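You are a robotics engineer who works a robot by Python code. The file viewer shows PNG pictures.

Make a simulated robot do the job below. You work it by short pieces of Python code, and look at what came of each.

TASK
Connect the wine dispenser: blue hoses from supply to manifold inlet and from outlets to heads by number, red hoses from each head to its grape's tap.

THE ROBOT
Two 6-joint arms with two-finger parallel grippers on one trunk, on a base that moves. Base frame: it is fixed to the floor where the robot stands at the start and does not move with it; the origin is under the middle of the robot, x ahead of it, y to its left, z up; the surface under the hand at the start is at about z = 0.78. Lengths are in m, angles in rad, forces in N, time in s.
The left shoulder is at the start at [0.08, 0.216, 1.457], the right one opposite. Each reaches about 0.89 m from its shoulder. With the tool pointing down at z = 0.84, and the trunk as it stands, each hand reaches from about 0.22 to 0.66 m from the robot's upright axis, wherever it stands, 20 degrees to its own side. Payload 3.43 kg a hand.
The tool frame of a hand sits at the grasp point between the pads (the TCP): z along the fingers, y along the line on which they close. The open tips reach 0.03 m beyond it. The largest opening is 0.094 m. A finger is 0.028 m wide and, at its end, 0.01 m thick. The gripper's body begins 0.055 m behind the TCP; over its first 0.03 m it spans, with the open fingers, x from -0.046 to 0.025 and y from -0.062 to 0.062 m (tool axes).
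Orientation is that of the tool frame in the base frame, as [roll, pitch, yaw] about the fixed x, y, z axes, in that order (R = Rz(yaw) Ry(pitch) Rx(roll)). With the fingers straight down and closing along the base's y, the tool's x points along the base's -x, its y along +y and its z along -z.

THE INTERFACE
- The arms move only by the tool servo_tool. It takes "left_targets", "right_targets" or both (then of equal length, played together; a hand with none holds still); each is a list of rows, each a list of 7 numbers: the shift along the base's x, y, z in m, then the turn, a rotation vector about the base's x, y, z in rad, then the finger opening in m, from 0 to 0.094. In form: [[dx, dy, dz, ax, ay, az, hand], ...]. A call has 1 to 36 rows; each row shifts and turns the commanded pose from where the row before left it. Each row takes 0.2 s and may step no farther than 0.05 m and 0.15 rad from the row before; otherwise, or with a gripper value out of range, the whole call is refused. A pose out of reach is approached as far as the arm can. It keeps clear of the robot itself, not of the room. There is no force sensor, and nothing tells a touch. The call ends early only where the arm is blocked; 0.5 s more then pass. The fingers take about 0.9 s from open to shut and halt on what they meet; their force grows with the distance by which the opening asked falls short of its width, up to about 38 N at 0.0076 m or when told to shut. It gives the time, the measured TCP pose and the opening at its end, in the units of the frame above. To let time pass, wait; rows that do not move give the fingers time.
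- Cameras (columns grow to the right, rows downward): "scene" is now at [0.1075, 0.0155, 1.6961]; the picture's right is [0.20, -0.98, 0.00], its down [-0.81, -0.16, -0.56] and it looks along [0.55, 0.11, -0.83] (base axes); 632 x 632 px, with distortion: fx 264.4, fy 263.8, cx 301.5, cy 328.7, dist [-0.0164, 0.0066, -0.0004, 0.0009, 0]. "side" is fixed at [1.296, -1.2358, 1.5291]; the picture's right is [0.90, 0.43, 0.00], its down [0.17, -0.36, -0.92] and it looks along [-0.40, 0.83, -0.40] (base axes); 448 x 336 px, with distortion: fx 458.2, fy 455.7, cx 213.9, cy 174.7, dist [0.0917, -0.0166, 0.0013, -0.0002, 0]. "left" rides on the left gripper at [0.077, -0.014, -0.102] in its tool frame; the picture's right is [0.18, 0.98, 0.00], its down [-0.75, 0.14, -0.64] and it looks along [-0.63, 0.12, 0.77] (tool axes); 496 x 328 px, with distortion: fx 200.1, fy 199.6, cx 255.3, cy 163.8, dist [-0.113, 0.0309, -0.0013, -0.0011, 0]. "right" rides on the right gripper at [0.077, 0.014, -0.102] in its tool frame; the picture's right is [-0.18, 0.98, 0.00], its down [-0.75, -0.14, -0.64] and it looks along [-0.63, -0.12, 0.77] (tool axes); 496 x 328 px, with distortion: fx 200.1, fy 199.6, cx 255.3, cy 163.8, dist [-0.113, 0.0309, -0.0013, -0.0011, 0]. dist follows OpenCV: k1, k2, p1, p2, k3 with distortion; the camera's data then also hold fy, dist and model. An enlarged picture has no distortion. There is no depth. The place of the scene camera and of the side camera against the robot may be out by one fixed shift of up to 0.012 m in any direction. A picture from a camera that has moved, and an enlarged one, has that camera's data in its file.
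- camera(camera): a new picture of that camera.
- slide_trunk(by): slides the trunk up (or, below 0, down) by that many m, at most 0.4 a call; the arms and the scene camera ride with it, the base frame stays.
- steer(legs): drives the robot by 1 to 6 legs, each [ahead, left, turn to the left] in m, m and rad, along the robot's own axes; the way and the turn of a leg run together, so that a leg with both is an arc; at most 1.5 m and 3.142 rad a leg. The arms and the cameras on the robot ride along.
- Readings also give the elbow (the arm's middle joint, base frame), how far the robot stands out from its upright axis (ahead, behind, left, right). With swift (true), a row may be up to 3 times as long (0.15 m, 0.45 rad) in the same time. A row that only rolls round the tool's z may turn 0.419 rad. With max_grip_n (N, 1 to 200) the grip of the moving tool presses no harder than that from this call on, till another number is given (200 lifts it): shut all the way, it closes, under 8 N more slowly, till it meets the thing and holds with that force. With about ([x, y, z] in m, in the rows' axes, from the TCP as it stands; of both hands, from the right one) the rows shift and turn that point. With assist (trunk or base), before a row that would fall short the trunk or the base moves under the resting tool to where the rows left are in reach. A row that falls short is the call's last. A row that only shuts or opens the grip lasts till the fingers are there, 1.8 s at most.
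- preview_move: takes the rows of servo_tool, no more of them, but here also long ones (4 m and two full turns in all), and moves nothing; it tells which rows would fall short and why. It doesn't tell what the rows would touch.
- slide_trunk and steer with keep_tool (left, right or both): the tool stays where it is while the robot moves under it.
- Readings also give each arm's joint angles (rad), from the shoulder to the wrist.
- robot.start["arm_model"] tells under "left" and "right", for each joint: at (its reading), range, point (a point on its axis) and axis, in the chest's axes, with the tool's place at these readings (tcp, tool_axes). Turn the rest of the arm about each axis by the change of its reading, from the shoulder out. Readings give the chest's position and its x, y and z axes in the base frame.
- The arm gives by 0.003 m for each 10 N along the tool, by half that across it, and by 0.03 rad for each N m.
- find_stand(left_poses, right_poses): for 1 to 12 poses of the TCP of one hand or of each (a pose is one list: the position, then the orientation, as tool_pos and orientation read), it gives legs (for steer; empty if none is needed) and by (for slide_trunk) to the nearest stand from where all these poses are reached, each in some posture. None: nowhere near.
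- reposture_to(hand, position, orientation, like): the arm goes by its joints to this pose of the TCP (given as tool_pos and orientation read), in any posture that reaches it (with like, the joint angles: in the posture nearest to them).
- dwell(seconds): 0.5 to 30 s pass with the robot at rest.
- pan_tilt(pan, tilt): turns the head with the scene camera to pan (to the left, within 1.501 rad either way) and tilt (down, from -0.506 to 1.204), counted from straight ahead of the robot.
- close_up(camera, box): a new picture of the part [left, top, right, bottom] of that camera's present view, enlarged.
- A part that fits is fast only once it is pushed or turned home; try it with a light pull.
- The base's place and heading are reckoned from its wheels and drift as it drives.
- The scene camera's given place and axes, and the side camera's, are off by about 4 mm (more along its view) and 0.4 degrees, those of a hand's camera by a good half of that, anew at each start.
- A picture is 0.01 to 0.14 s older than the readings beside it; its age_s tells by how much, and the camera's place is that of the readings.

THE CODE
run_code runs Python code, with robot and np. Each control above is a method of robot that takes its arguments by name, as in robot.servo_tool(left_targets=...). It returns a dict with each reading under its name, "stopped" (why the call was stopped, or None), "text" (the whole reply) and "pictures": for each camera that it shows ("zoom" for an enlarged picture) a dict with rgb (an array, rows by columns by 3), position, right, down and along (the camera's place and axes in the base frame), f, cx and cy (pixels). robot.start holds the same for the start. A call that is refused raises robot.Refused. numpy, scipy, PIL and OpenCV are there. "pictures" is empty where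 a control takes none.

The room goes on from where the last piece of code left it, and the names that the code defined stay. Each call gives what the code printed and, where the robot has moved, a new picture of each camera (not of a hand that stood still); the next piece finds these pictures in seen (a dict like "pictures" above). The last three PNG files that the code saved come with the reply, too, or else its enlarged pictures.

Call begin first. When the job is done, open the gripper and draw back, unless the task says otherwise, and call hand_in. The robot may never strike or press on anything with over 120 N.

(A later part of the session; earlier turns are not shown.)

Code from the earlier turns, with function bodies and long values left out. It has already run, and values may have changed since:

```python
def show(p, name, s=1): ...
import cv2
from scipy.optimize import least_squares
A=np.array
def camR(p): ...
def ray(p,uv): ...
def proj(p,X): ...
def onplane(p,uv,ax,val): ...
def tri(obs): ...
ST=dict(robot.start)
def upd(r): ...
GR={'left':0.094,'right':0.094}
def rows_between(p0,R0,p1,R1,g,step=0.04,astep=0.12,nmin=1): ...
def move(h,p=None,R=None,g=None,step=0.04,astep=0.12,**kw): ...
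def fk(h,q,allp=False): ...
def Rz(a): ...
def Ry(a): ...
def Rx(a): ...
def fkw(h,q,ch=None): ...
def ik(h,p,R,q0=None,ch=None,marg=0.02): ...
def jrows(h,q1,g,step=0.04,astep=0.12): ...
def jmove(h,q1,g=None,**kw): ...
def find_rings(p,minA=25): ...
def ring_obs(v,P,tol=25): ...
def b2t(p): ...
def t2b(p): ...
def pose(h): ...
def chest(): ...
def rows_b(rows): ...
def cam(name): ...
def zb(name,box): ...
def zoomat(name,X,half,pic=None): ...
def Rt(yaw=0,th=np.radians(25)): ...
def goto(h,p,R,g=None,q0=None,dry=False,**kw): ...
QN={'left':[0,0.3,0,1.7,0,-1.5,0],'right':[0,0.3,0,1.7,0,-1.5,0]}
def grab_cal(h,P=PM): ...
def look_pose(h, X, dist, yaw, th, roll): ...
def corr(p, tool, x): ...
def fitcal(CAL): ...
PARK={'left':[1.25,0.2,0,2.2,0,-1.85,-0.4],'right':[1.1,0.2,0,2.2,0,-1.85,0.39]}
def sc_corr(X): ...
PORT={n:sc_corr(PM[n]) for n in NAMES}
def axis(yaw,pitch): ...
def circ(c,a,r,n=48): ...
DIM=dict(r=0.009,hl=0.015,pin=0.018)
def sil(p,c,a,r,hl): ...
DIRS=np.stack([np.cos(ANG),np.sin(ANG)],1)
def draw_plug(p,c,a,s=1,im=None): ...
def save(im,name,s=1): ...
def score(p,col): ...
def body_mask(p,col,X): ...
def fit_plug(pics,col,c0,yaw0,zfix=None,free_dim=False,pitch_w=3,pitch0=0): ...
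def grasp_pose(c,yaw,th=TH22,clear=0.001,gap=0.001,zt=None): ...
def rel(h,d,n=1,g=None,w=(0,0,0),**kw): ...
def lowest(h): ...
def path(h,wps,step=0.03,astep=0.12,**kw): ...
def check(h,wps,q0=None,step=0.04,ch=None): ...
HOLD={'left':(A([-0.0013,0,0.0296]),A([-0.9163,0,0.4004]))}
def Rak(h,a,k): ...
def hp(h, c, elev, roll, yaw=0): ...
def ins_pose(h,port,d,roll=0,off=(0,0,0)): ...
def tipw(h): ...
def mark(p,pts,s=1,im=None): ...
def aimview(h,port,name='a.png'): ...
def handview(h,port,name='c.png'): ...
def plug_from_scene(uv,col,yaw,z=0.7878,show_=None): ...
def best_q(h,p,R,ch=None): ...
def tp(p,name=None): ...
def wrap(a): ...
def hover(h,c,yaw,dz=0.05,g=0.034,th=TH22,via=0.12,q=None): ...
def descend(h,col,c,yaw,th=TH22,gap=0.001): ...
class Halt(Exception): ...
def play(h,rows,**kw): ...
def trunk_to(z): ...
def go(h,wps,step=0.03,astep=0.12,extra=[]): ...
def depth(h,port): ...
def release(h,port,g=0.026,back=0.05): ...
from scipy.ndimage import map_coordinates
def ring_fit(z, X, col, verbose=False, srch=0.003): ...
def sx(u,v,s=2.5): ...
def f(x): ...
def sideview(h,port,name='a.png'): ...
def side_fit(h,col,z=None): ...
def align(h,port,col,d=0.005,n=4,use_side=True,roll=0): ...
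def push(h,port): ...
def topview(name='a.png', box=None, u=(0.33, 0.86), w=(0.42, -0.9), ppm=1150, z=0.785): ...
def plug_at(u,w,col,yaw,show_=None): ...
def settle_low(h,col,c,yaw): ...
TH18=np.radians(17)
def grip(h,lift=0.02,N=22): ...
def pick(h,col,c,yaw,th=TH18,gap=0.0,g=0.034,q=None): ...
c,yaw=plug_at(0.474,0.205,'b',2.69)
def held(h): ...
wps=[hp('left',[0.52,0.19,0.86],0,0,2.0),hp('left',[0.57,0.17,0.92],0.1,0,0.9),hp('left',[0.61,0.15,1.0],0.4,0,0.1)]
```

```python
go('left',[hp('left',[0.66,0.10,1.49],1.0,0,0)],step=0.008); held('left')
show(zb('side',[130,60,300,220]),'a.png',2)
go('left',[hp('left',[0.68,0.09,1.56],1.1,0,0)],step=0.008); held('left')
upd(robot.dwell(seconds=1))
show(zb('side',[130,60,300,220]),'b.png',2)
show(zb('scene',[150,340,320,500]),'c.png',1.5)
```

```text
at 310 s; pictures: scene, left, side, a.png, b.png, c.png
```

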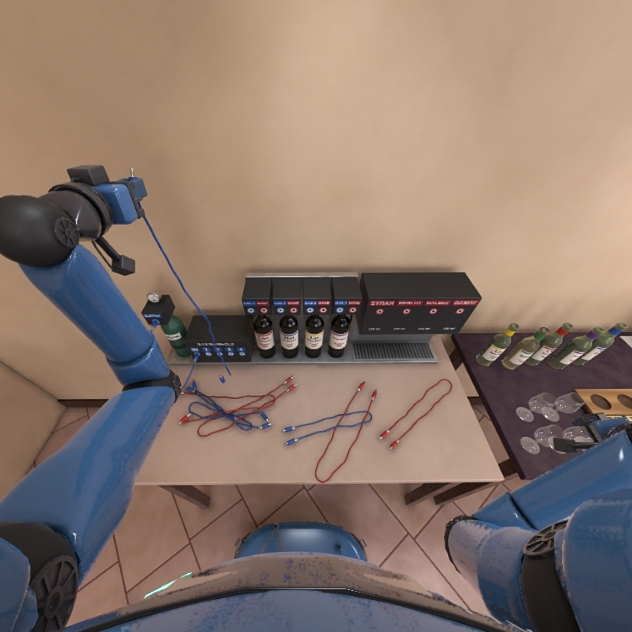

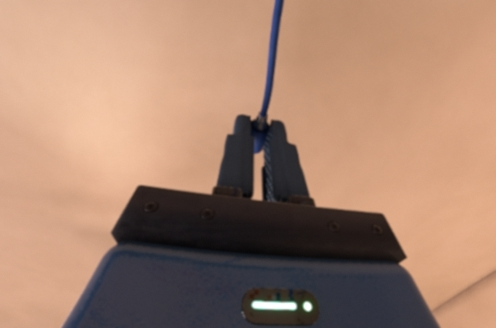

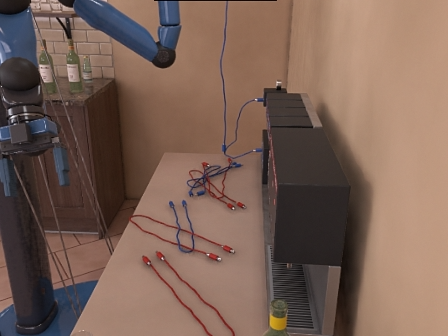

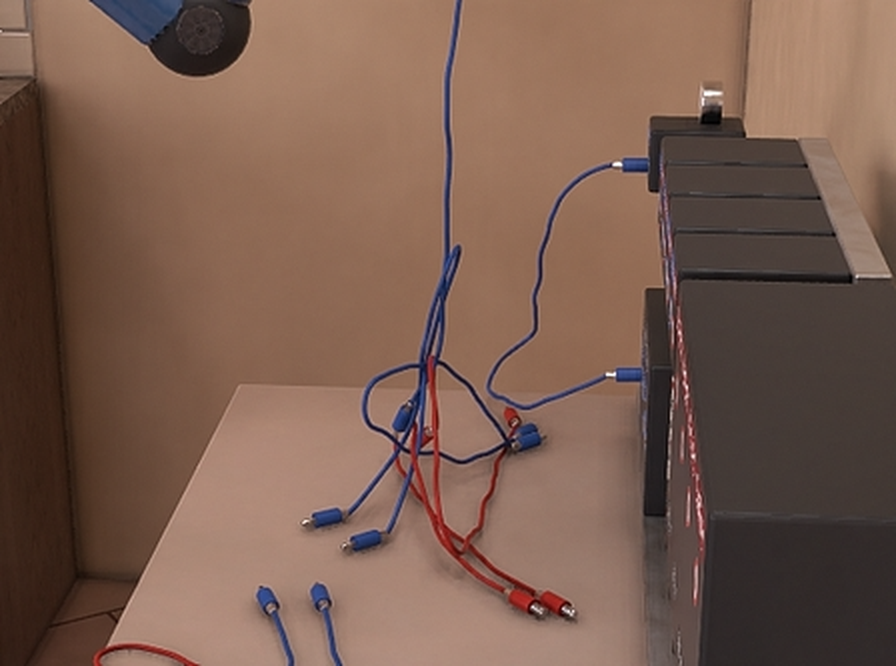

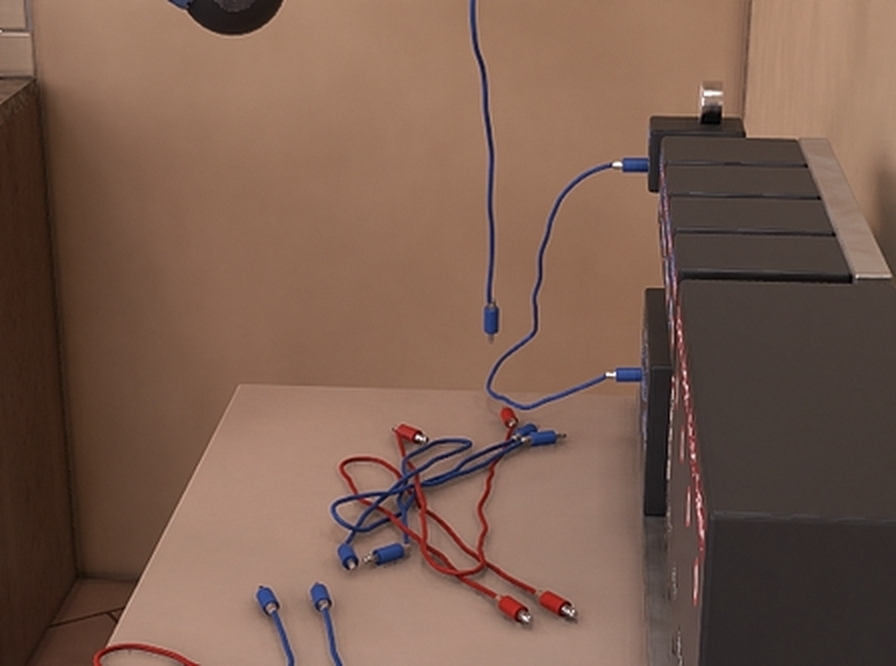

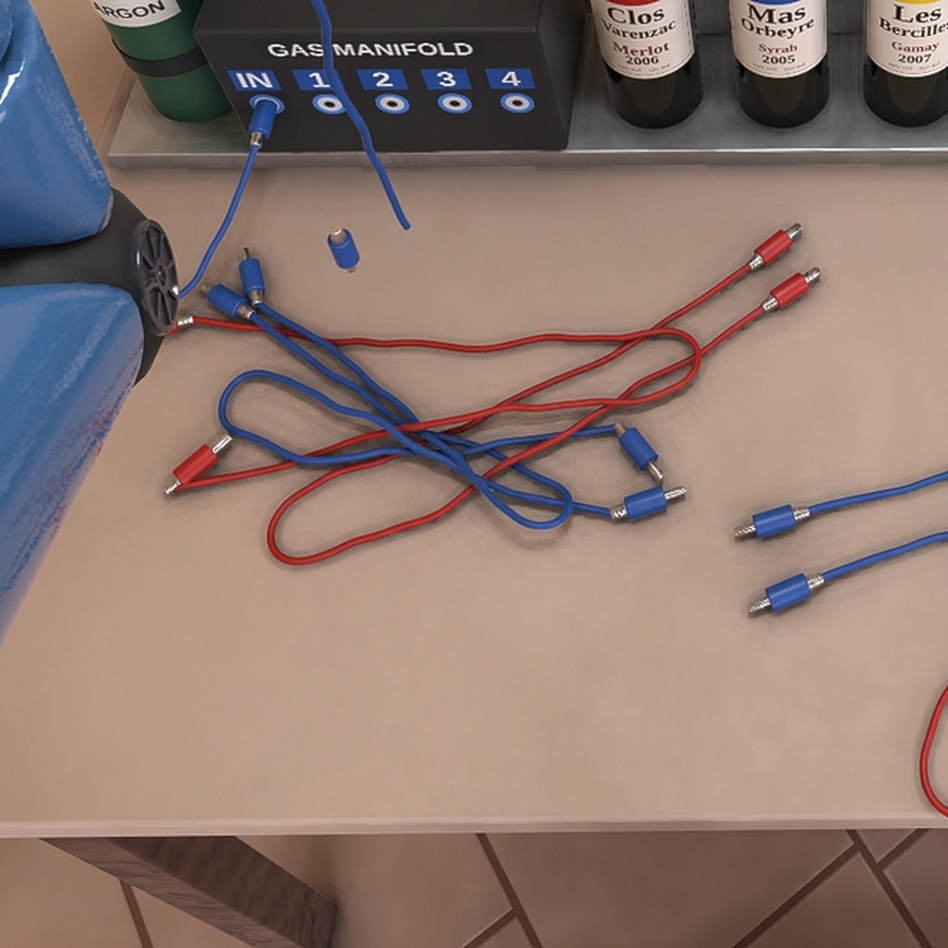

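```python
ims=[]
for i in range(4):
    upd(robot.dwell(seconds=2.3)); ims.append(zb('scene',[190,340,260,410])['rgb'][::2,::2])
save(np.hstack(ims),'a.png')
show(zb('side',[130,60,300,220]),'b.png',2)
```

```text
at 323 s; pictures: scene, side, a.png, b.png
```

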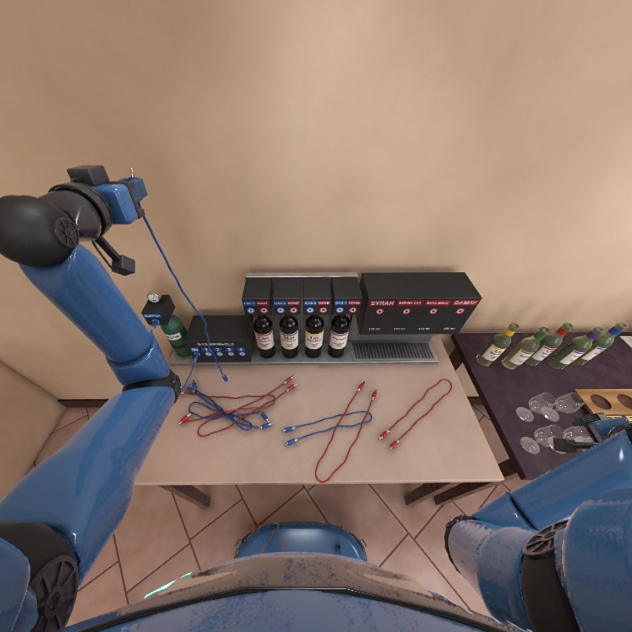

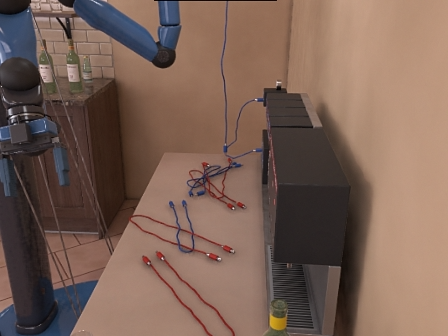

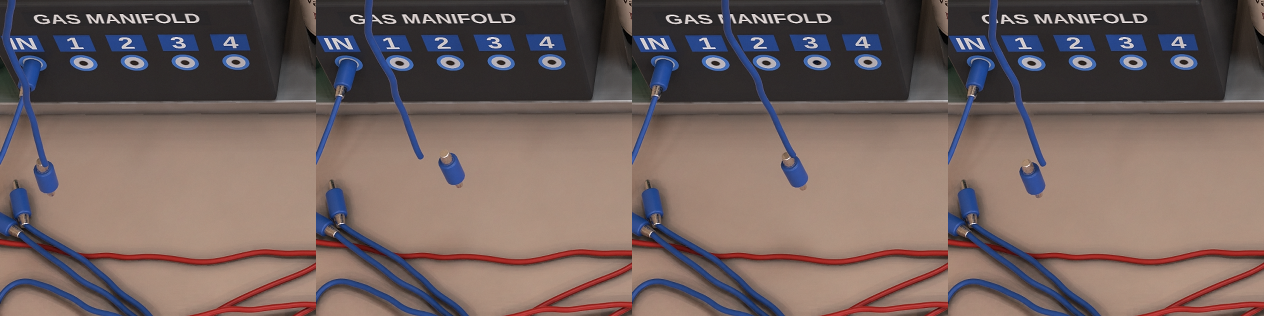

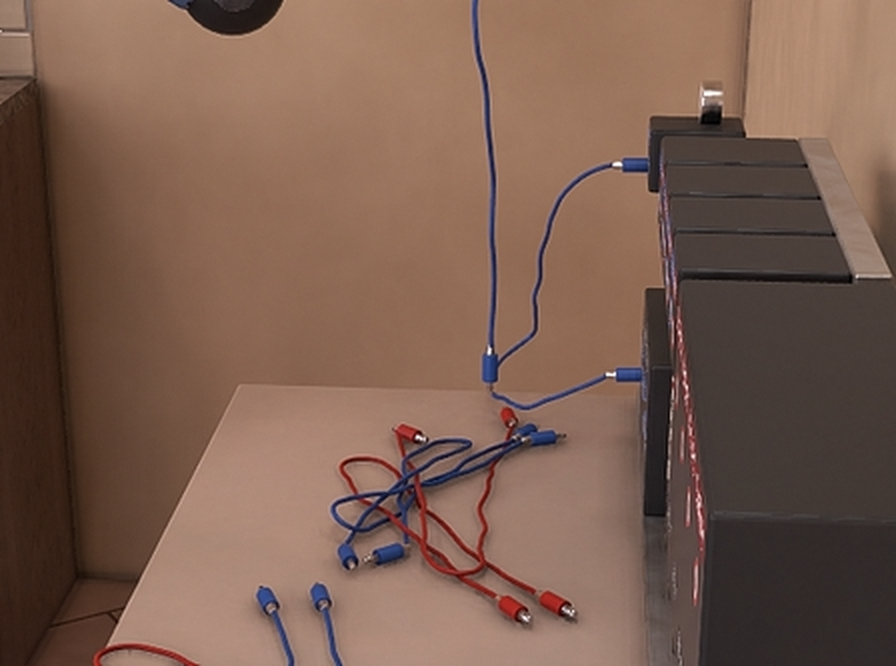

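```python
def circ(c,a,r,n=48):
    ref=A([0,0,1.]) if abs(a[2])<0.9 else A([1.,0,0])
    e1=np.cross(a,ref); e1/=np.linalg.norm(e1); e2=np.cross(a,e1); t=np.linspace(0,2*np.pi,n,endpoint=False)
    return c+r*(np.outer(np.cos(t),e1)+np.outer(np.sin(t),e2))
def vax(x): v=A([x[3],x[4],-1.]); return v/np.linalg.norm(v)
def fit_air(pics,col,c0,prior=None):
    sup=[]; ces=[]
    for p in pics:
        m,ce=body_mask(p,col,c0); ys,xs=np.nonzero(m); sup.append((np.stack([xs,ys],1)@DIRS.T).max(0)+0.3); ces.append((p,ce))
    if len(pics)>1: c0=tri(ces)[0]
    W=[np.ones(36) for p in pics]
    def f(x):
        out=[w*((sil(p,x[:3],vax(x),DIM['r'],DIM['hl'])@DIRS.T).max(0)-s_)*((x[:3]-p['position'])@p['along'])/p['f']*1000 for p,s_,w in zip(pics,sup,W)]
        out.append(np.r_[x[3:5]*15,(x[:3]-prior)*600 if prior is not None else np.zeros(3)])
        return np.concatenate(out)
    x=A([*c0,0,0])
    for it in range(3):
        for p,w in zip(pics,W):
            a=vax(x); S=sil(p,x[:3],a,DIM['r'],DIM['hl']); sp=S[(S@DIRS.T).argmax(0)]
            sgn=1 if (p['position']-x[:3])@a>0 else -1
            rr_=0.0035 if sgn>0 else 0.0062
            hull=cv2.convexHull(proj(p,np.vstack([circ(x[:3]+sgn*a*DIM['hl'],a,rr_),circ(x[:3]+sgn*a*(DIM['hl']+0.02),a,rr_)])).astype(np.float32))
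            w[:]=[0.05 if cv2.pointPolygonTest(hull,(float(u),float(v)),False)>0 else 1 for u,v in sp]
        s=least_squares(f,x,loss='soft_l1',f_scale=0.3,x_scale=[1e-3]*3+[.05,.05]); x=s.x
    return x[:3],vax(x),s.fun[:-5].std()
def look_air(col,c0,name='a.png',half=30):
    ps=[zoomat('scene',c0,half),zoomat('side',c0,half)]
    c,a,e=fit_air(ps,col,c0); print('hanging',c,a,round(e,2))
    i1=draw_plug(ps[0],c,a); i2=draw_plug(ps[1],c,a)
    save(np.hstack([cv2.resize(i1,(i2.shape[0],)*2,interpolation=cv2.INTER_AREA),i2]),name,1.3); return c,a,e
def air_hold(th=np.radians(22),gap=0.0015,s=0.003):
    at=A([-np.cos(th),0,np.sin(th)]); up=A([-np.sin(th),0,-np.cos(th)])
    return A([-0.014,0,0.03])+(gap-DIM['hl'])*at+s*up,at
def air_pose(h,c,dyaw,a=(0,0,-1.)):
    d=axis(dyaw,0); R=Rak(h,a,np.cross(A(a,float),d)); return A(c)-R@HOLD[h][0],R
HOLD['right']=air_hold(); print(HOLD['right'])
chs=lambda z:(A([chest()[0][0],chest()[0][1],z]),chest()[1])
for c_ in([0.66,-0.27,0.90],[0.47,-0.03,0.90]):
  for dy in(1.57,1.2,0.8):
    for z in(1.49,1.38):
        print(c_,dy,z,[q.round(2) for q in best_q('right',*air_pose('right',c_,dy),ch=chs(z))])
print(check('left',[hp('left',[0.69,-0.27,1.56],1.1,0,-0.3),hp('left',[0.69,-0.27,1.41],1.1,0,-0.3)]))
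```

```text
(array([-0.0049,  0.    ,  0.0231]), array([-0.9272,  0.    ,  0.3746]))
[0.66, -0.27, 0.9] 1.57 1.49 []
[0.66, -0.27, 0.9] 1.57 1.38 [array([ 0.11,  0.56,  0.  ,  0.8 ,  1.17, -1.6 ,  1.33]), array([ 0.11,  0.56,  0.  ,  0.8 , -1.97,  1.6 , -1.81])]
[0.66, -0.27, 0.9] 1.2 1.49 [array([ 0.1 ,  0.46,  0.  ,  0.58,  1.35, -1.16,  1.14]), array([ 0.1 ,  0.46,  0.  ,  0.58, -1.79,  1.16, -2.  ])]
[0.66, -0.27, 0.9] 1.2 1.38 [array([ 0.1 ,  0.28,  0.  ,  1.25,  1.19, -1.31,  1.63]), array([ 0.1 ,  0.28,  0.  ,  1.25, -1.96,  1.31, -1.51])]
[0.66, -0.27, 0.9] 0.8 1.49 [array([-0.  ,  0.16,  0.  ,  1.04,  1.39, -0.75,  1.44]), array([-0.  ,  0.16,  0.  ,  1.05, -1.75,  0.75, -1.7 ])]
[0.66, -0.27, 0.9] 0.8 1.38 [array([-0.  ,  0.06,  0.  ,  1.53,  1.05, -0.88,  1.94])]
[0.47, -0.03, 0.9] 1.57 1.49 [array([-0.5 ,  0.16,  0.  ,  1.04,  1.34, -1.  ,  1.37]), array([-0.5 ,  0.16,  0.  ,  1.04, -1.8 ,  1.  , -1.77])]
[0.47, -0.03, 0.9] 1.57 1.38 [array([-0.5 ,  0.06,  0.  ,  1.53,  1.13, -1.13,  1.79])]
[0.47, -0.03, 0.9] 1.2 1.49 [array([-0.65, -0.01,  0.  ,  1.25,  1.37, -0.53,  1.58]), array([-0.65, -0.01,  0.  ,  1.25, -1.78,  0.53, -1.57])]
[0.47, -0.03, 0.9] 1.2 1.38 [array([-0.65, -0.09,  0.  ,  1.7 ,  0.88, -0.69,  2.16])]
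[0.47, -0.03, 0.9] 0.8 1.49 [array([-0.91, -0.07,  0.  ,  1.31,  2.15,  0.11,  1.03]), array([-0.91, -0.07,  0.  ,  1.31, -0.99, -0.11, -2.12])]
[0.47, -0.03, 0.9] 0.8 1.38 [array([-0.91, -0.15,  0.  ,  1.75, -0.23, -0.43, -2.89])]
(True, array([-0.5691,  0.4982,  0.    ,  2.1309, -0.2902, -1.2477,  0.1428]))
at 323 s; pictures: none, as the robot has not moved
```

```python
def plugw(h): p,R=pose(h); return p+R@HOLD[h][0]
go('left',[hp('left',[0.69,-0.27,1.56],1.1,0,-0.3)],step=0.012); held('left')
trunk_to(1.40)
def calm(h,ztouch,up=0.10):
    z=plugw(h)[2]; rel(h,[0,0,ztouch-z],max(2,int(abs(ztouch-z)/0.012)+1)); upd(robot.dwell(seconds=2.5))
    a=zoomat('side',A([*plugw(h)[:2],0.83]),45)['rgb']
    rel(h,[0,0,0.012],4); upd(robot.dwell(seconds=1.5)); b=zoomat('side',A([*plugw(h)[:2],0.83]),45)['rgb']
    rel(h,[0,0,up-0.012],12); upd(robot.dwell(seconds=2)); save(np.hstack([a,b]),'b.png',1.3)
calm('left',1.415,0.09)
c0=plugw('left')-[0.02,0,0.625]
c,a,e=look_air('b',c0,half=40); upd(robot.dwell(seconds=0.55)); c,a,e=look_air('b',c)
```

```text
hanging [ 0.6735 -0.2648  0.8691] [-0.0246  0.0068 -0.9997] 0.15
hanging [ 0.6735 -0.2648  0.8691] [-0.0095 -0.0051 -0.9999] 0.15
at 348 s; pictures: scene, right, left, side, b.png, a.png
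```

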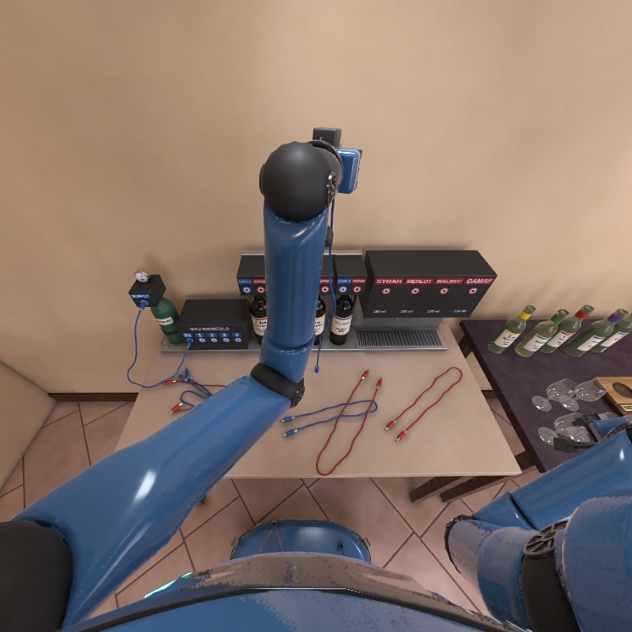

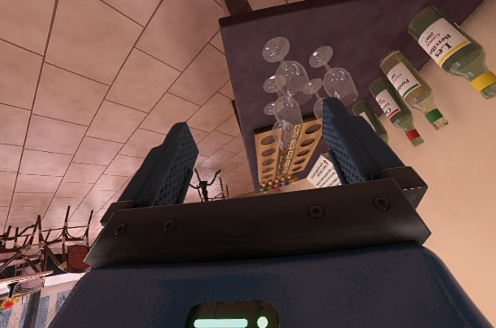

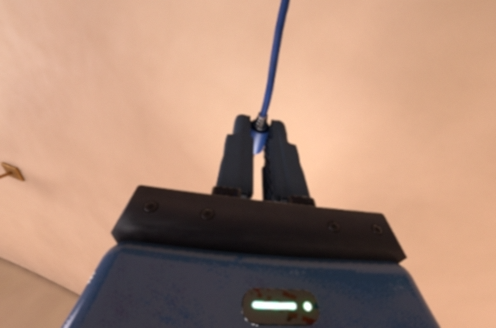

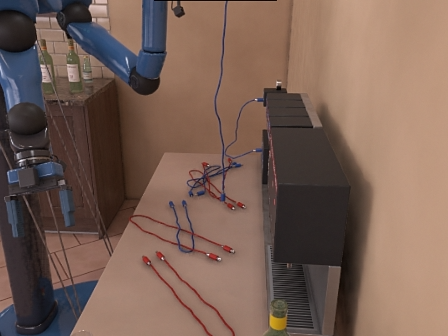

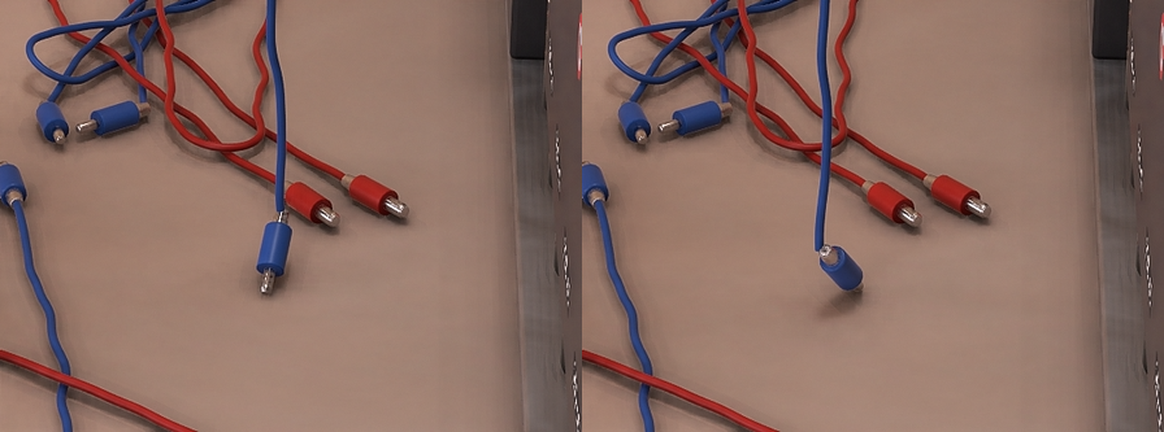

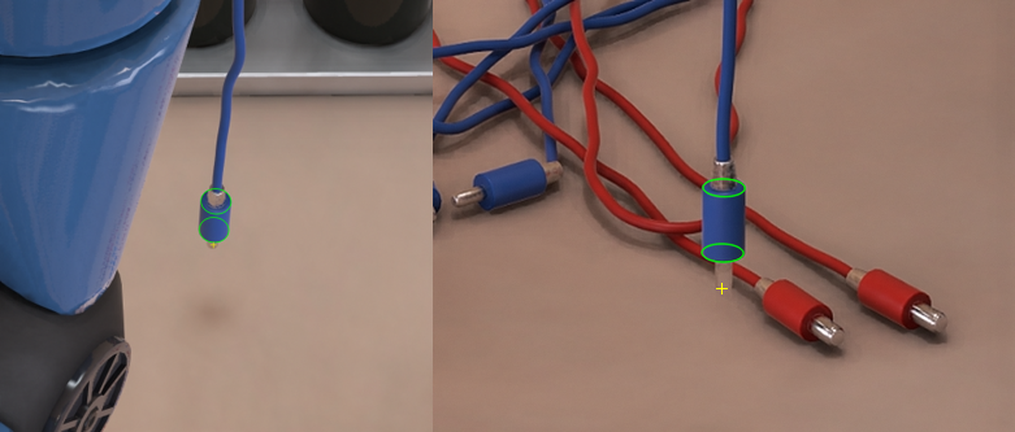

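```python
def air_approach(h,col,c,dyaw,g=0.04):
    HOLD[h]=air_hold(); p,R=air_pose(h,c,dyaw); d=axis(dyaw,0)
    qs=[q for q in best_q(h,p,R) if q[5]<0]
    if not qs: raise Halt('no IK')
    qv,e=ik(h,p-d*0.10+[0,0,0.07],R,qs[0])
    if e>0.002: raise Halt('via IK')
    rows,P=jrows(h,qv,g); print('path z',P[:,2].min().round(3),'u',P[:,0].max().round(3),'w',P[:,1].min().round(3),P[:,1].max().round(3))
    if P[:,2].min()<0.88 or P[:,0].max()>0.73: raise Halt('path risky')
    jmove(h,qv,g); go(h,[(p-d*0.035,R)],step=0.02)
    z=zoomat(h,c,60); c1,a1,e=fit_air([z],col,c,prior=c); print('hand fit',c1,(c1-c)*1000,round(e,2))
    im1=draw_plug(z,c1,a1)
    if e>0.4 or np.linalg.norm(c1-c)>0.005: c1=c
    p,R=air_pose(h,c1,dyaw); move(h,p,R,step=0.01); move(h,p,R)
    z=zoomat(h,c1,55); c2,a2,e=fit_air([z],col,c1,prior=c1); tp_,tR=pose(h)
    print('in tool',tR.T@(c2-tp_),'wanted',HOLD[h][0],round(e,2))
    save(np.hstack([im1,draw_plug(z,c2,a2)]),'a.png',1.3)
    return c2,e
c2,e=air_approach('right','b',c,1.3)
show(zoomat('scene',c,35),'c.png')
```

```text
path z 0.952 u 0.642 w -0.826 -0.38
hand fit [ 0.6748 -0.263   0.8696] [1.3184 1.7729 0.535 ] 0.11
in tool [-0.0056 -0.002   0.0226] wanted [-0.0049  0.      0.0231] 0.2
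at 357 s; pictures: scene, right, side, a.png, c.png
```

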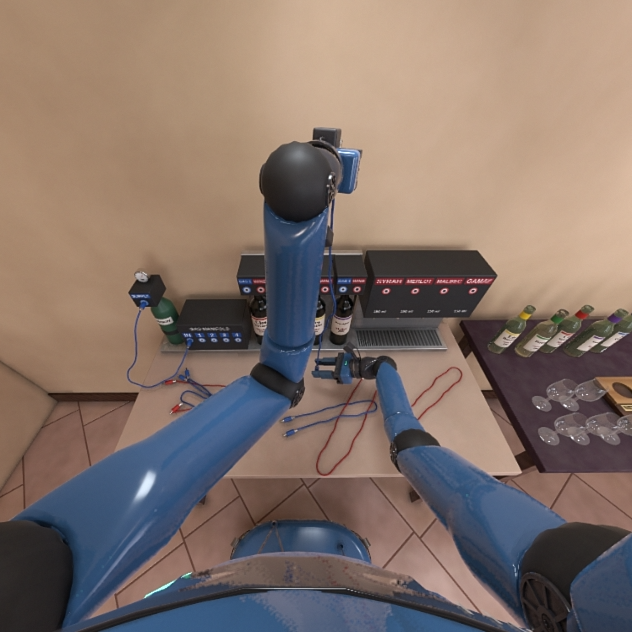

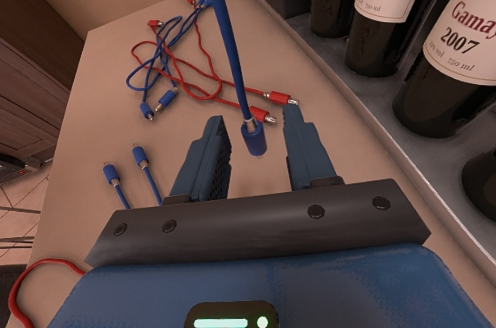

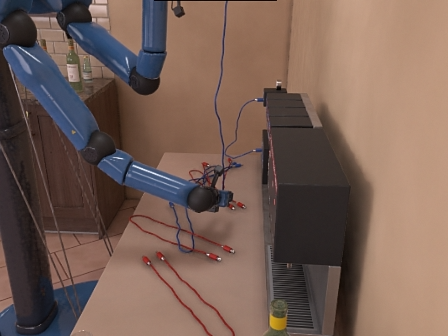

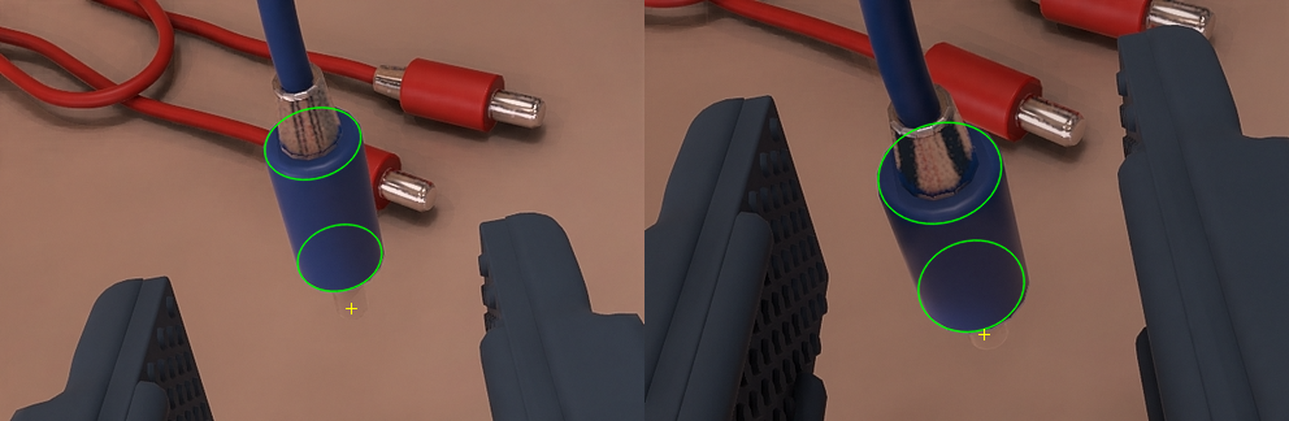

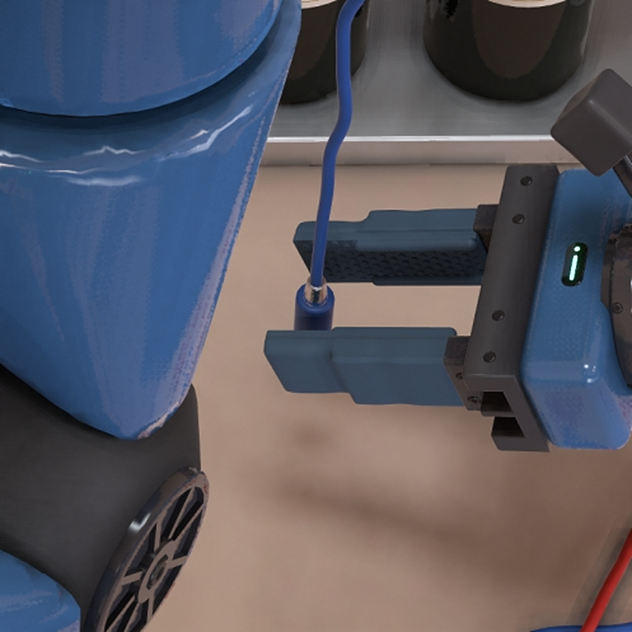

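```python
def air_grip(h,c2,N=25):
    tp_,tR=pose(h); ct=tR.T@(c2-tp_); ct[1]=0; at=tR.T@A([0,0,-1.]); at[1]=0; HOLD[h]=(ct,at/np.linalg.norm(at))
    rel(h,[0,0,0],g=0.0,max_grip_n=N); rel(h,[0,0,0],2); print('width',ST[h+'_gripper_width']); held(h)
def jgo(h,p,R,q0,zmin=0.86,umax=0.74,**kw):
    q,e=ik(h,p,R,q0)
    if e>0.002: raise Halt(f'IK {e} {q}')
    rows,P=jrows(h,q,GR[h],**kw)
    if P[:,2].min()<zmin or P[:,0].max()>umax: raise Halt(f'path risky {P.min(0)} {P.max(0)}')
    jmove(h,q,**kw); return P
air_grip('right',c2)
go('left',[hp('left',[0.69,-0.12,1.36],0.9,0,-0.1),hp('left',[0.67,0.06,1.15],0.4,0,0)],step=0.02); held('left')
go('right',[air_pose('right',[0.66,-0.26,0.96],1.3)],step=0.02)
P=jgo('right',*hp('right',[0.66,-0.2,1.10],0.1,0,0),QN['right'],step=0.02); print(P.min(0),P.max(0)); held('right')
show(zb('side',[130,40,300,220]),'c.png',2)
go('left',[hp('left',[0.68,0.14,1.02],0.1,0,0)],step=0.02)
trunk_to(1.32)
go('left',[ins_pose('left','M1',0.05)],step=0.02,extra=[ins_pose('left','M1',-0.03)])
print(side_fit('left','b')); sideview('left','M1','b.png')
```

```text
width 0.0141
[ 0.6446 -0.2798  0.9733] [ 0.6547 -0.2     1.1174]
(array([0.7353, 0.1688, 0.8636]), array([1.    , 0.0026, 0.0016]), 19, 4)
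side px/mm 9.19
at 379 s; pictures: scene, right, left, side, c.png, b.png
```

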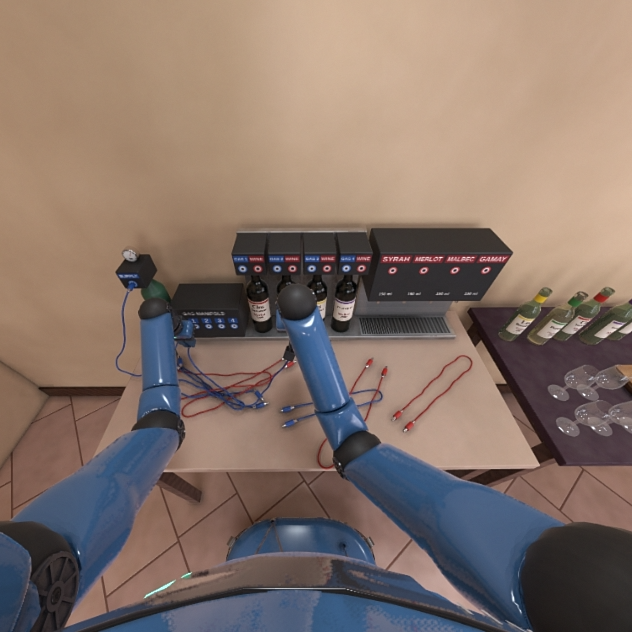

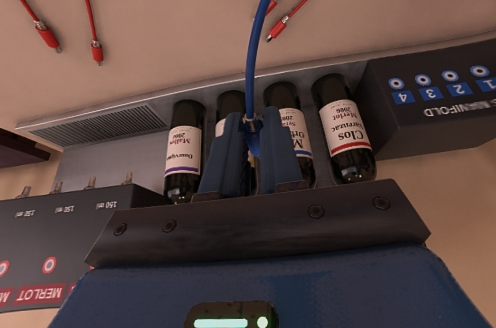

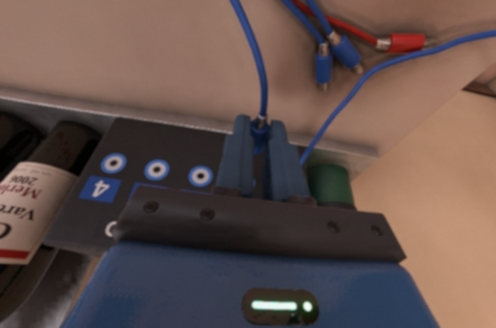

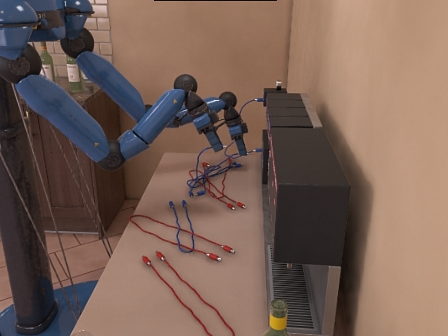

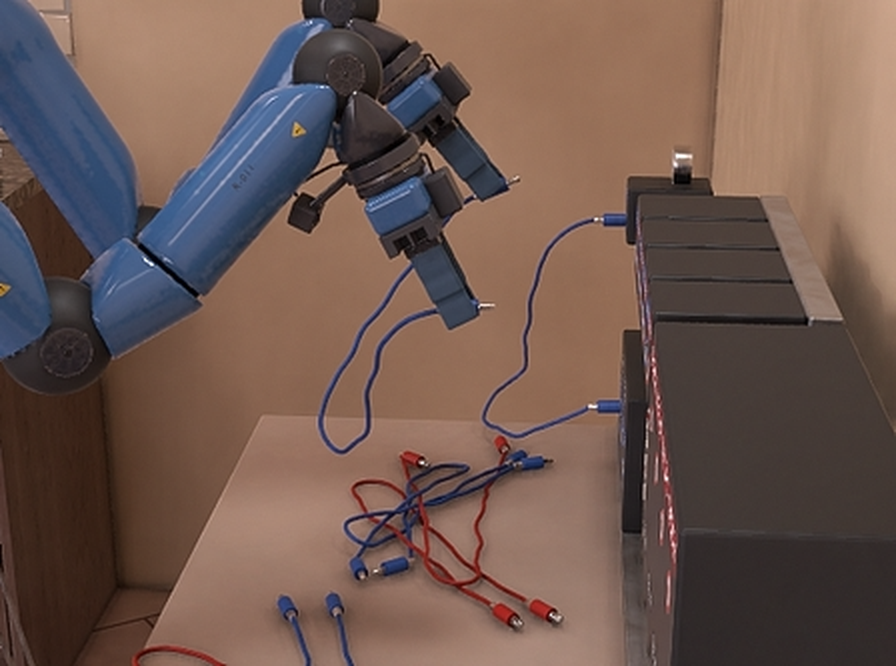

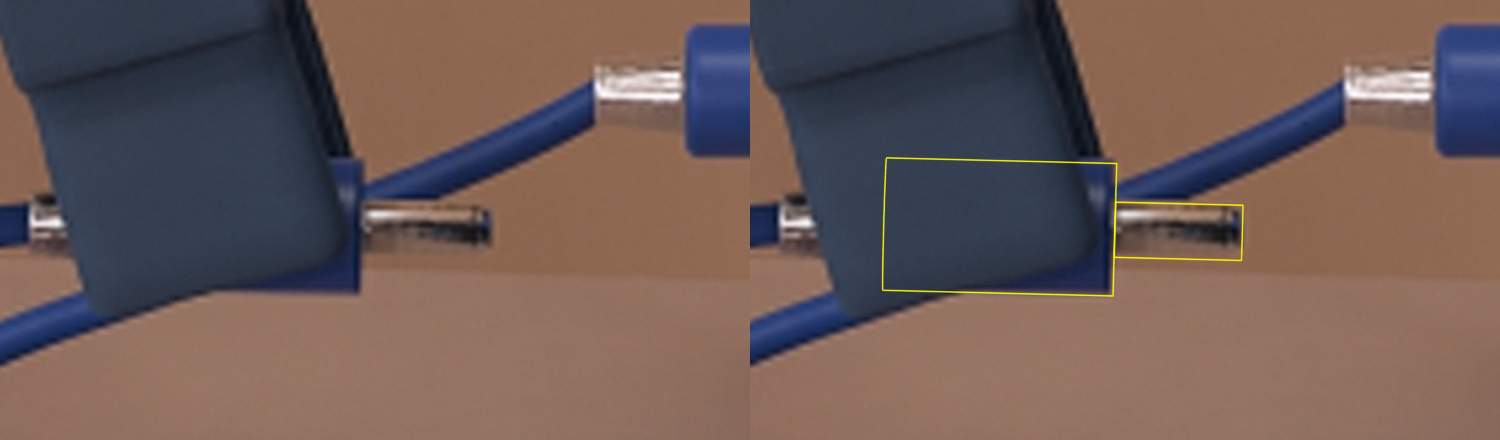

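```python
go('left',[ins_pose('left','M1',0.005)],step=0.015)
ok=align('left','M1','b'); print(ok)
z=zoomat('side',PORT['M1']+[-0.02,0,0.05],37); p,R=pose('left')
K=p+R@A([-0.046,0,-0.055]); print('block corner',K,'when home u',K[0]+0.0138-depth('left','M1')[0]/1000)
save(mark(z,[(K,(255,255,0)),(A([0.81,PORT['M1'][1],0.952]),(0,255,0))],2.5),'a.png')
```

```text
align 0 move [-0.52 -0.5  -0.6 ] ring [-1.64 -0.31] 44 tilt [0.01  0.002] hold [-0.0026  0.      0.0278] (19, 4)
align 1 move [-0.13 -0.76  0.8 ] ring [ 1.03 -0.24] 36 tilt [ 0.012 -0.003] hold [-0.0016  0.      0.0279] (19, 4)
align 2 move [-0.81 -0.82 -0.12] ring [-1.11  1.57] 41 tilt [ 0.014 -0.003] hold [-0.0016  0.      0.029 ] (19, 4)
align 3 move [-0.07  0.2  -0.04] ring [-0.44 -0.18] 43 tilt [ 0.003 -0.002] hold [-0.0021  0.      0.0281] (19, 4)
True
block corner [0.796  0.1685 0.9565] when home u 0.8147033631848347
at 383 s; pictures: scene, left, side, a.png
```

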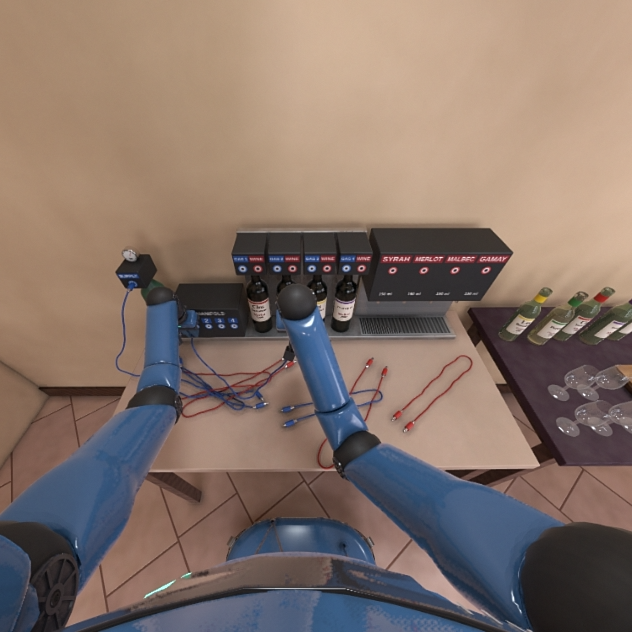

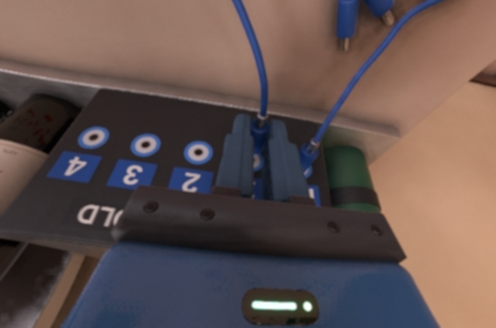

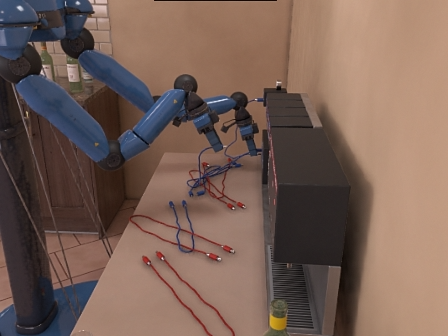

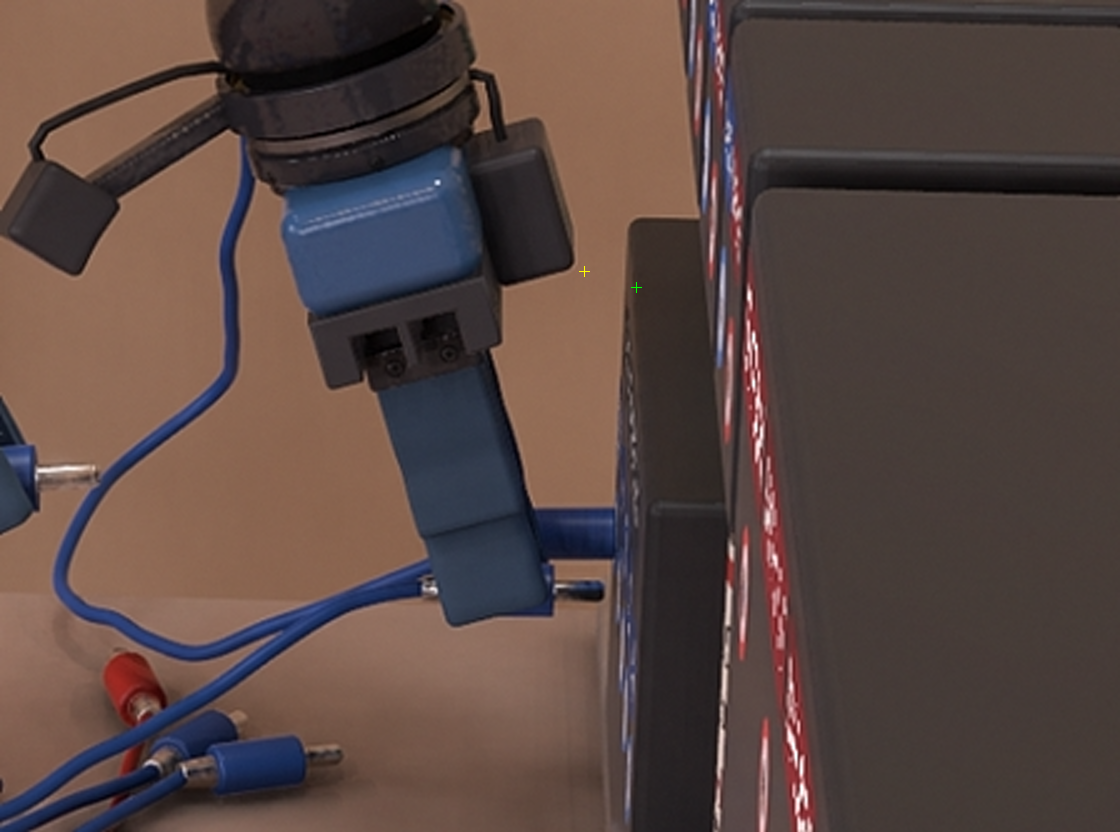

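```python
def plug_in(h,port,col,use_side=True,aligned=False):
    offs=[(0,0),(0,0),(0,0.0011),(0,-0.0011),(0.0011,0),(-0.0011,0)]
    for k,(oy,oz) in enumerate(offs):
        held(h)
        if not(aligned and k==0):
            ok=align(h,port,col,use_side=use_side)
            if not ok and k>0: print('align failed'); return False
            if not ok and not align(h,port,col,use_side=use_side): return False
        if oy or oz: rel(h,[0,oy,oz],2)
        r=push(h,port)
        if r: return True
        if depth(h,port)[0]>0: print('stuck part way'); return False
    return False
if plug_in('left','M1','b',aligned=True):
    release('left','M1')
    go('left',[([0.66,0.17,1.0],Rt(0,0.5))])
    trunk_to(1.38)
    jmove('left',PARK['left'])
    go('right',[hp('right',[0.70,-0.1,1.113],0,0,0),ins_pose('right','G1',0.04)],step=0.02,extra=[ins_pose('right','G1',-0.03)])
    print(ST['right_joint angles'],side_fit('right','b')); sideview('right','G1','b.png')
```

```text
6.0: [ 3.1 -0.6  0.6] | 15.0: [ 8.9 -2.3  1.1] | 18.0: [13.3 -0.1  0.6] | 21.5: [13.4 -0.1  0.7] | rest: [13.3 -0.2  0.7]
light pull [10.6 -1.3  0.8]
unreachable [ 0.8003 -0.0412  1.1317] 0.01174041190964573 [-0.58  1.38  0.    0.22 -0.21 -1.24  0.6 ]
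Traceback (most recent call last):
  File "code60", line 20, in <module>
    go('right',[hp('right',[0.70,-0.1,1.113],0,0,0),ins_pose('right','G1',0.04)],step=0.02,extra=[ins_pose('right','G1',-0.03)])
    ~~^^^^^^^^^^^^^^^^^^^^^^^^^^^^^^^^^^^^^^^^^^^^^^^^^^^^^^^^^^^^^^^^^^^^^^^^^^^^^^^^^^^^^^^^^^^^^^^^^^^^^^^^^^^^^^^^^^^^^^^^^^
  File "code42", line 20, in go
    if not ok: raise Halt('path not reachable')
               ^^^^^^^^^^^^^^^^^^^^^^^^^^^^^^^^
Halt: path not reachable
at 397 s; pictures: scene, right, left, side, a.png
```

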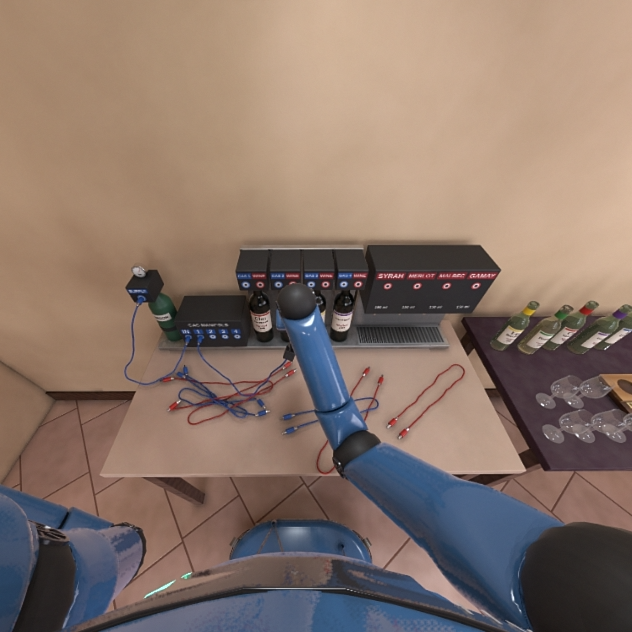

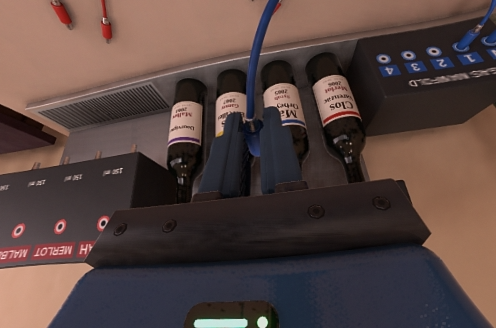

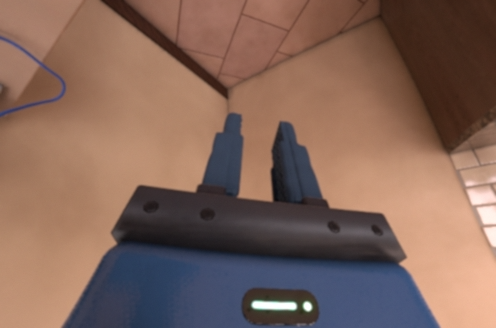

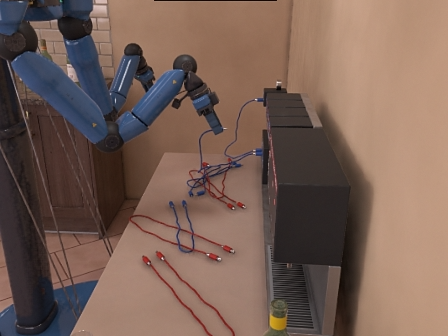

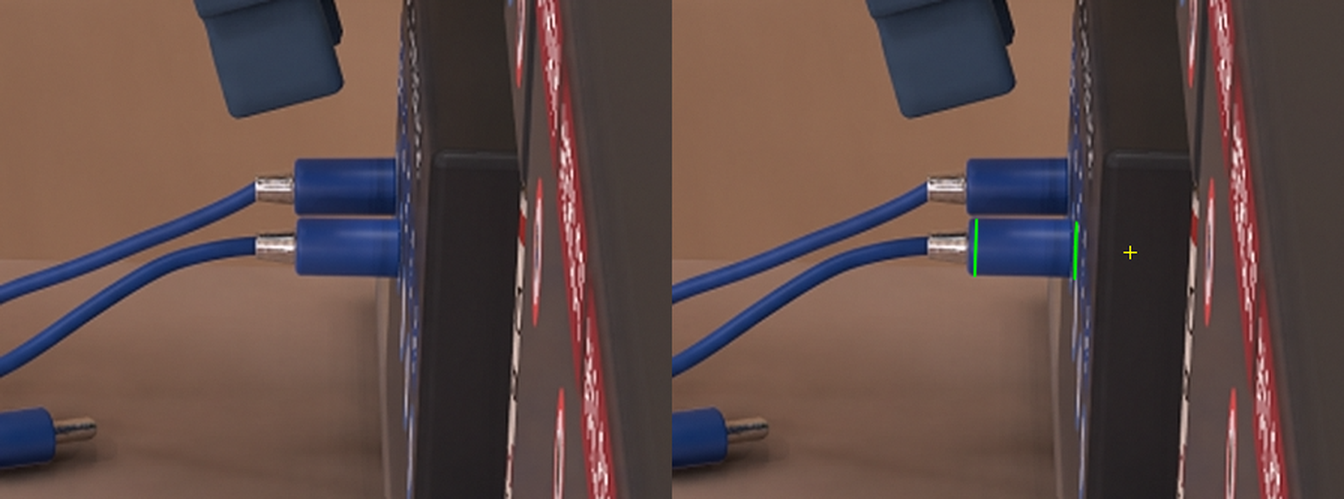

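```python
def side_fit(h,col,z=None):
    p,R=pose(h); ct,at=HOLD[h]; cw=p+R@ct; a=R@at
    z=z or zoomat('side',cw+a*0.012,14)
    S=cv2.GaussianBlur(score(z,col),(0,0),0.8); th=0.05 if col=='b' else 0.34
    v=cw-z['position']; v/=np.linalg.norm(v); dn=np.cross(a,v); dn/=np.linalg.norm(dn)
    if dn[2]>0: dn=-dn
    def samp(P): uv=proj(z,P); return map_coordinates(S,[uv[:,1],uv[:,0]],order=1)
    ts=np.arange(-0.004,0.0041,0.0001); E=[]
    for s_ in np.arange(0.001,0.0101,0.0005):
        y=samp(cw+a*s_+np.outer(DIM['r']+ts,dn)); k=[i for i in range(6,len(ts)-6) if y[i]>=th>y[i+1] and y[i-5]>th and y[i+6]<th]
        if k: i=min(k,key=lambda i:abs(ts[i])); E.append((s_,ts[i]+0.0001*(y[i]-th)/(y[i]-y[i+1])))
    if len(E)<8: return None
    E=A(E); s=least_squares(lambda x:np.r_[(x[0]+x[1]*(E[:,0]-0.007)-E[:,1])*1000,x[1]*3],[np.median(E[:,1]),0],loss='cauchy',f_scale=0.1,x_scale=[0.001,0.05])
    nin=int((np.abs(s.fun[:-1])<0.2).sum()); d0,sl=s.x; F=[]
    if abs(sl)>0.2: return None
    for r_ in (0.0048,0.0052,0.0056,0.006):
        y=samp(cw+dn*(d0+r_)+np.outer(DIM['hl']+ts,a)); k=[i for i in range(6,len(ts)-6) if y[i]>=th>y[i+1] and y[i-5]>th and y[i+6]<th]
        if k: F.append(ts[min(k,key=lambda i:abs(ts[i]))])
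    da=np.median(F) if F else 0
    e=np.cross(R[:,1],a); e/=(e@dn); a2=a+e*sl; a2/=np.linalg.norm(a2)
    return cw+a*da+e*(d0-sl*0.007),a2,nin,len(F)
def measure_hold(h,col,c,roll=-0.5,n=3,name='b.png'):
    res=[]
    for i in range(n):
        go(h,[hp(h,A(c)+[0.006*i,0,0.006*i],0,roll)],step=0.02); rel(h,[0,0,0],2)
        sf=side_fit(h,col)
        if sf is None or sf[2]<12: print('side fit poor',sf); continue
        p,R=pose(h); res.append((R.T@(sf[0]-p),R.T@sf[1])); print('  hold',res[-1],sf[2:])
    if res:
        ct=np.mean([r_[0] for r_ in res],0); at=np.mean([r_[1] for r_ in res],0); ct[1]=0; at[1]=0
        print('hold was',HOLD[h]); HOLD[h]=(ct,at/np.linalg.norm(at))
    sideview(h,'S',name); return len(res)
measure_hold('right','b',[0.70,-0.14,1.113])
go('right',[ins_pose('right','G1',0.04,0.4),ins_pose('right','G1',0.005,0.4)],step=0.02,extra=[ins_pose('right','G1',-0.03,0.4)])
print(ST['right_joint angles']); ok=align('right','G1','b',use_side=False); handview('right','G1'); sideview('right','G1')
```

```text
side fit poor None
side fit poor None
side fit poor None
side px/mm 11.49
[-0.503, 0.979, 0.0, 1.016, 0.14, -1.466, 0.602]
align 0 move [ 0.97  0.11 -0.19] ring [ 0.11 -0.87] 35 tilt [-0.001  0.009] hold [-0.0056  0.      0.0226] 
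side px/mm 10.86
at 405 s; pictures: scene, right, side, b.png, c.png, a.png
```

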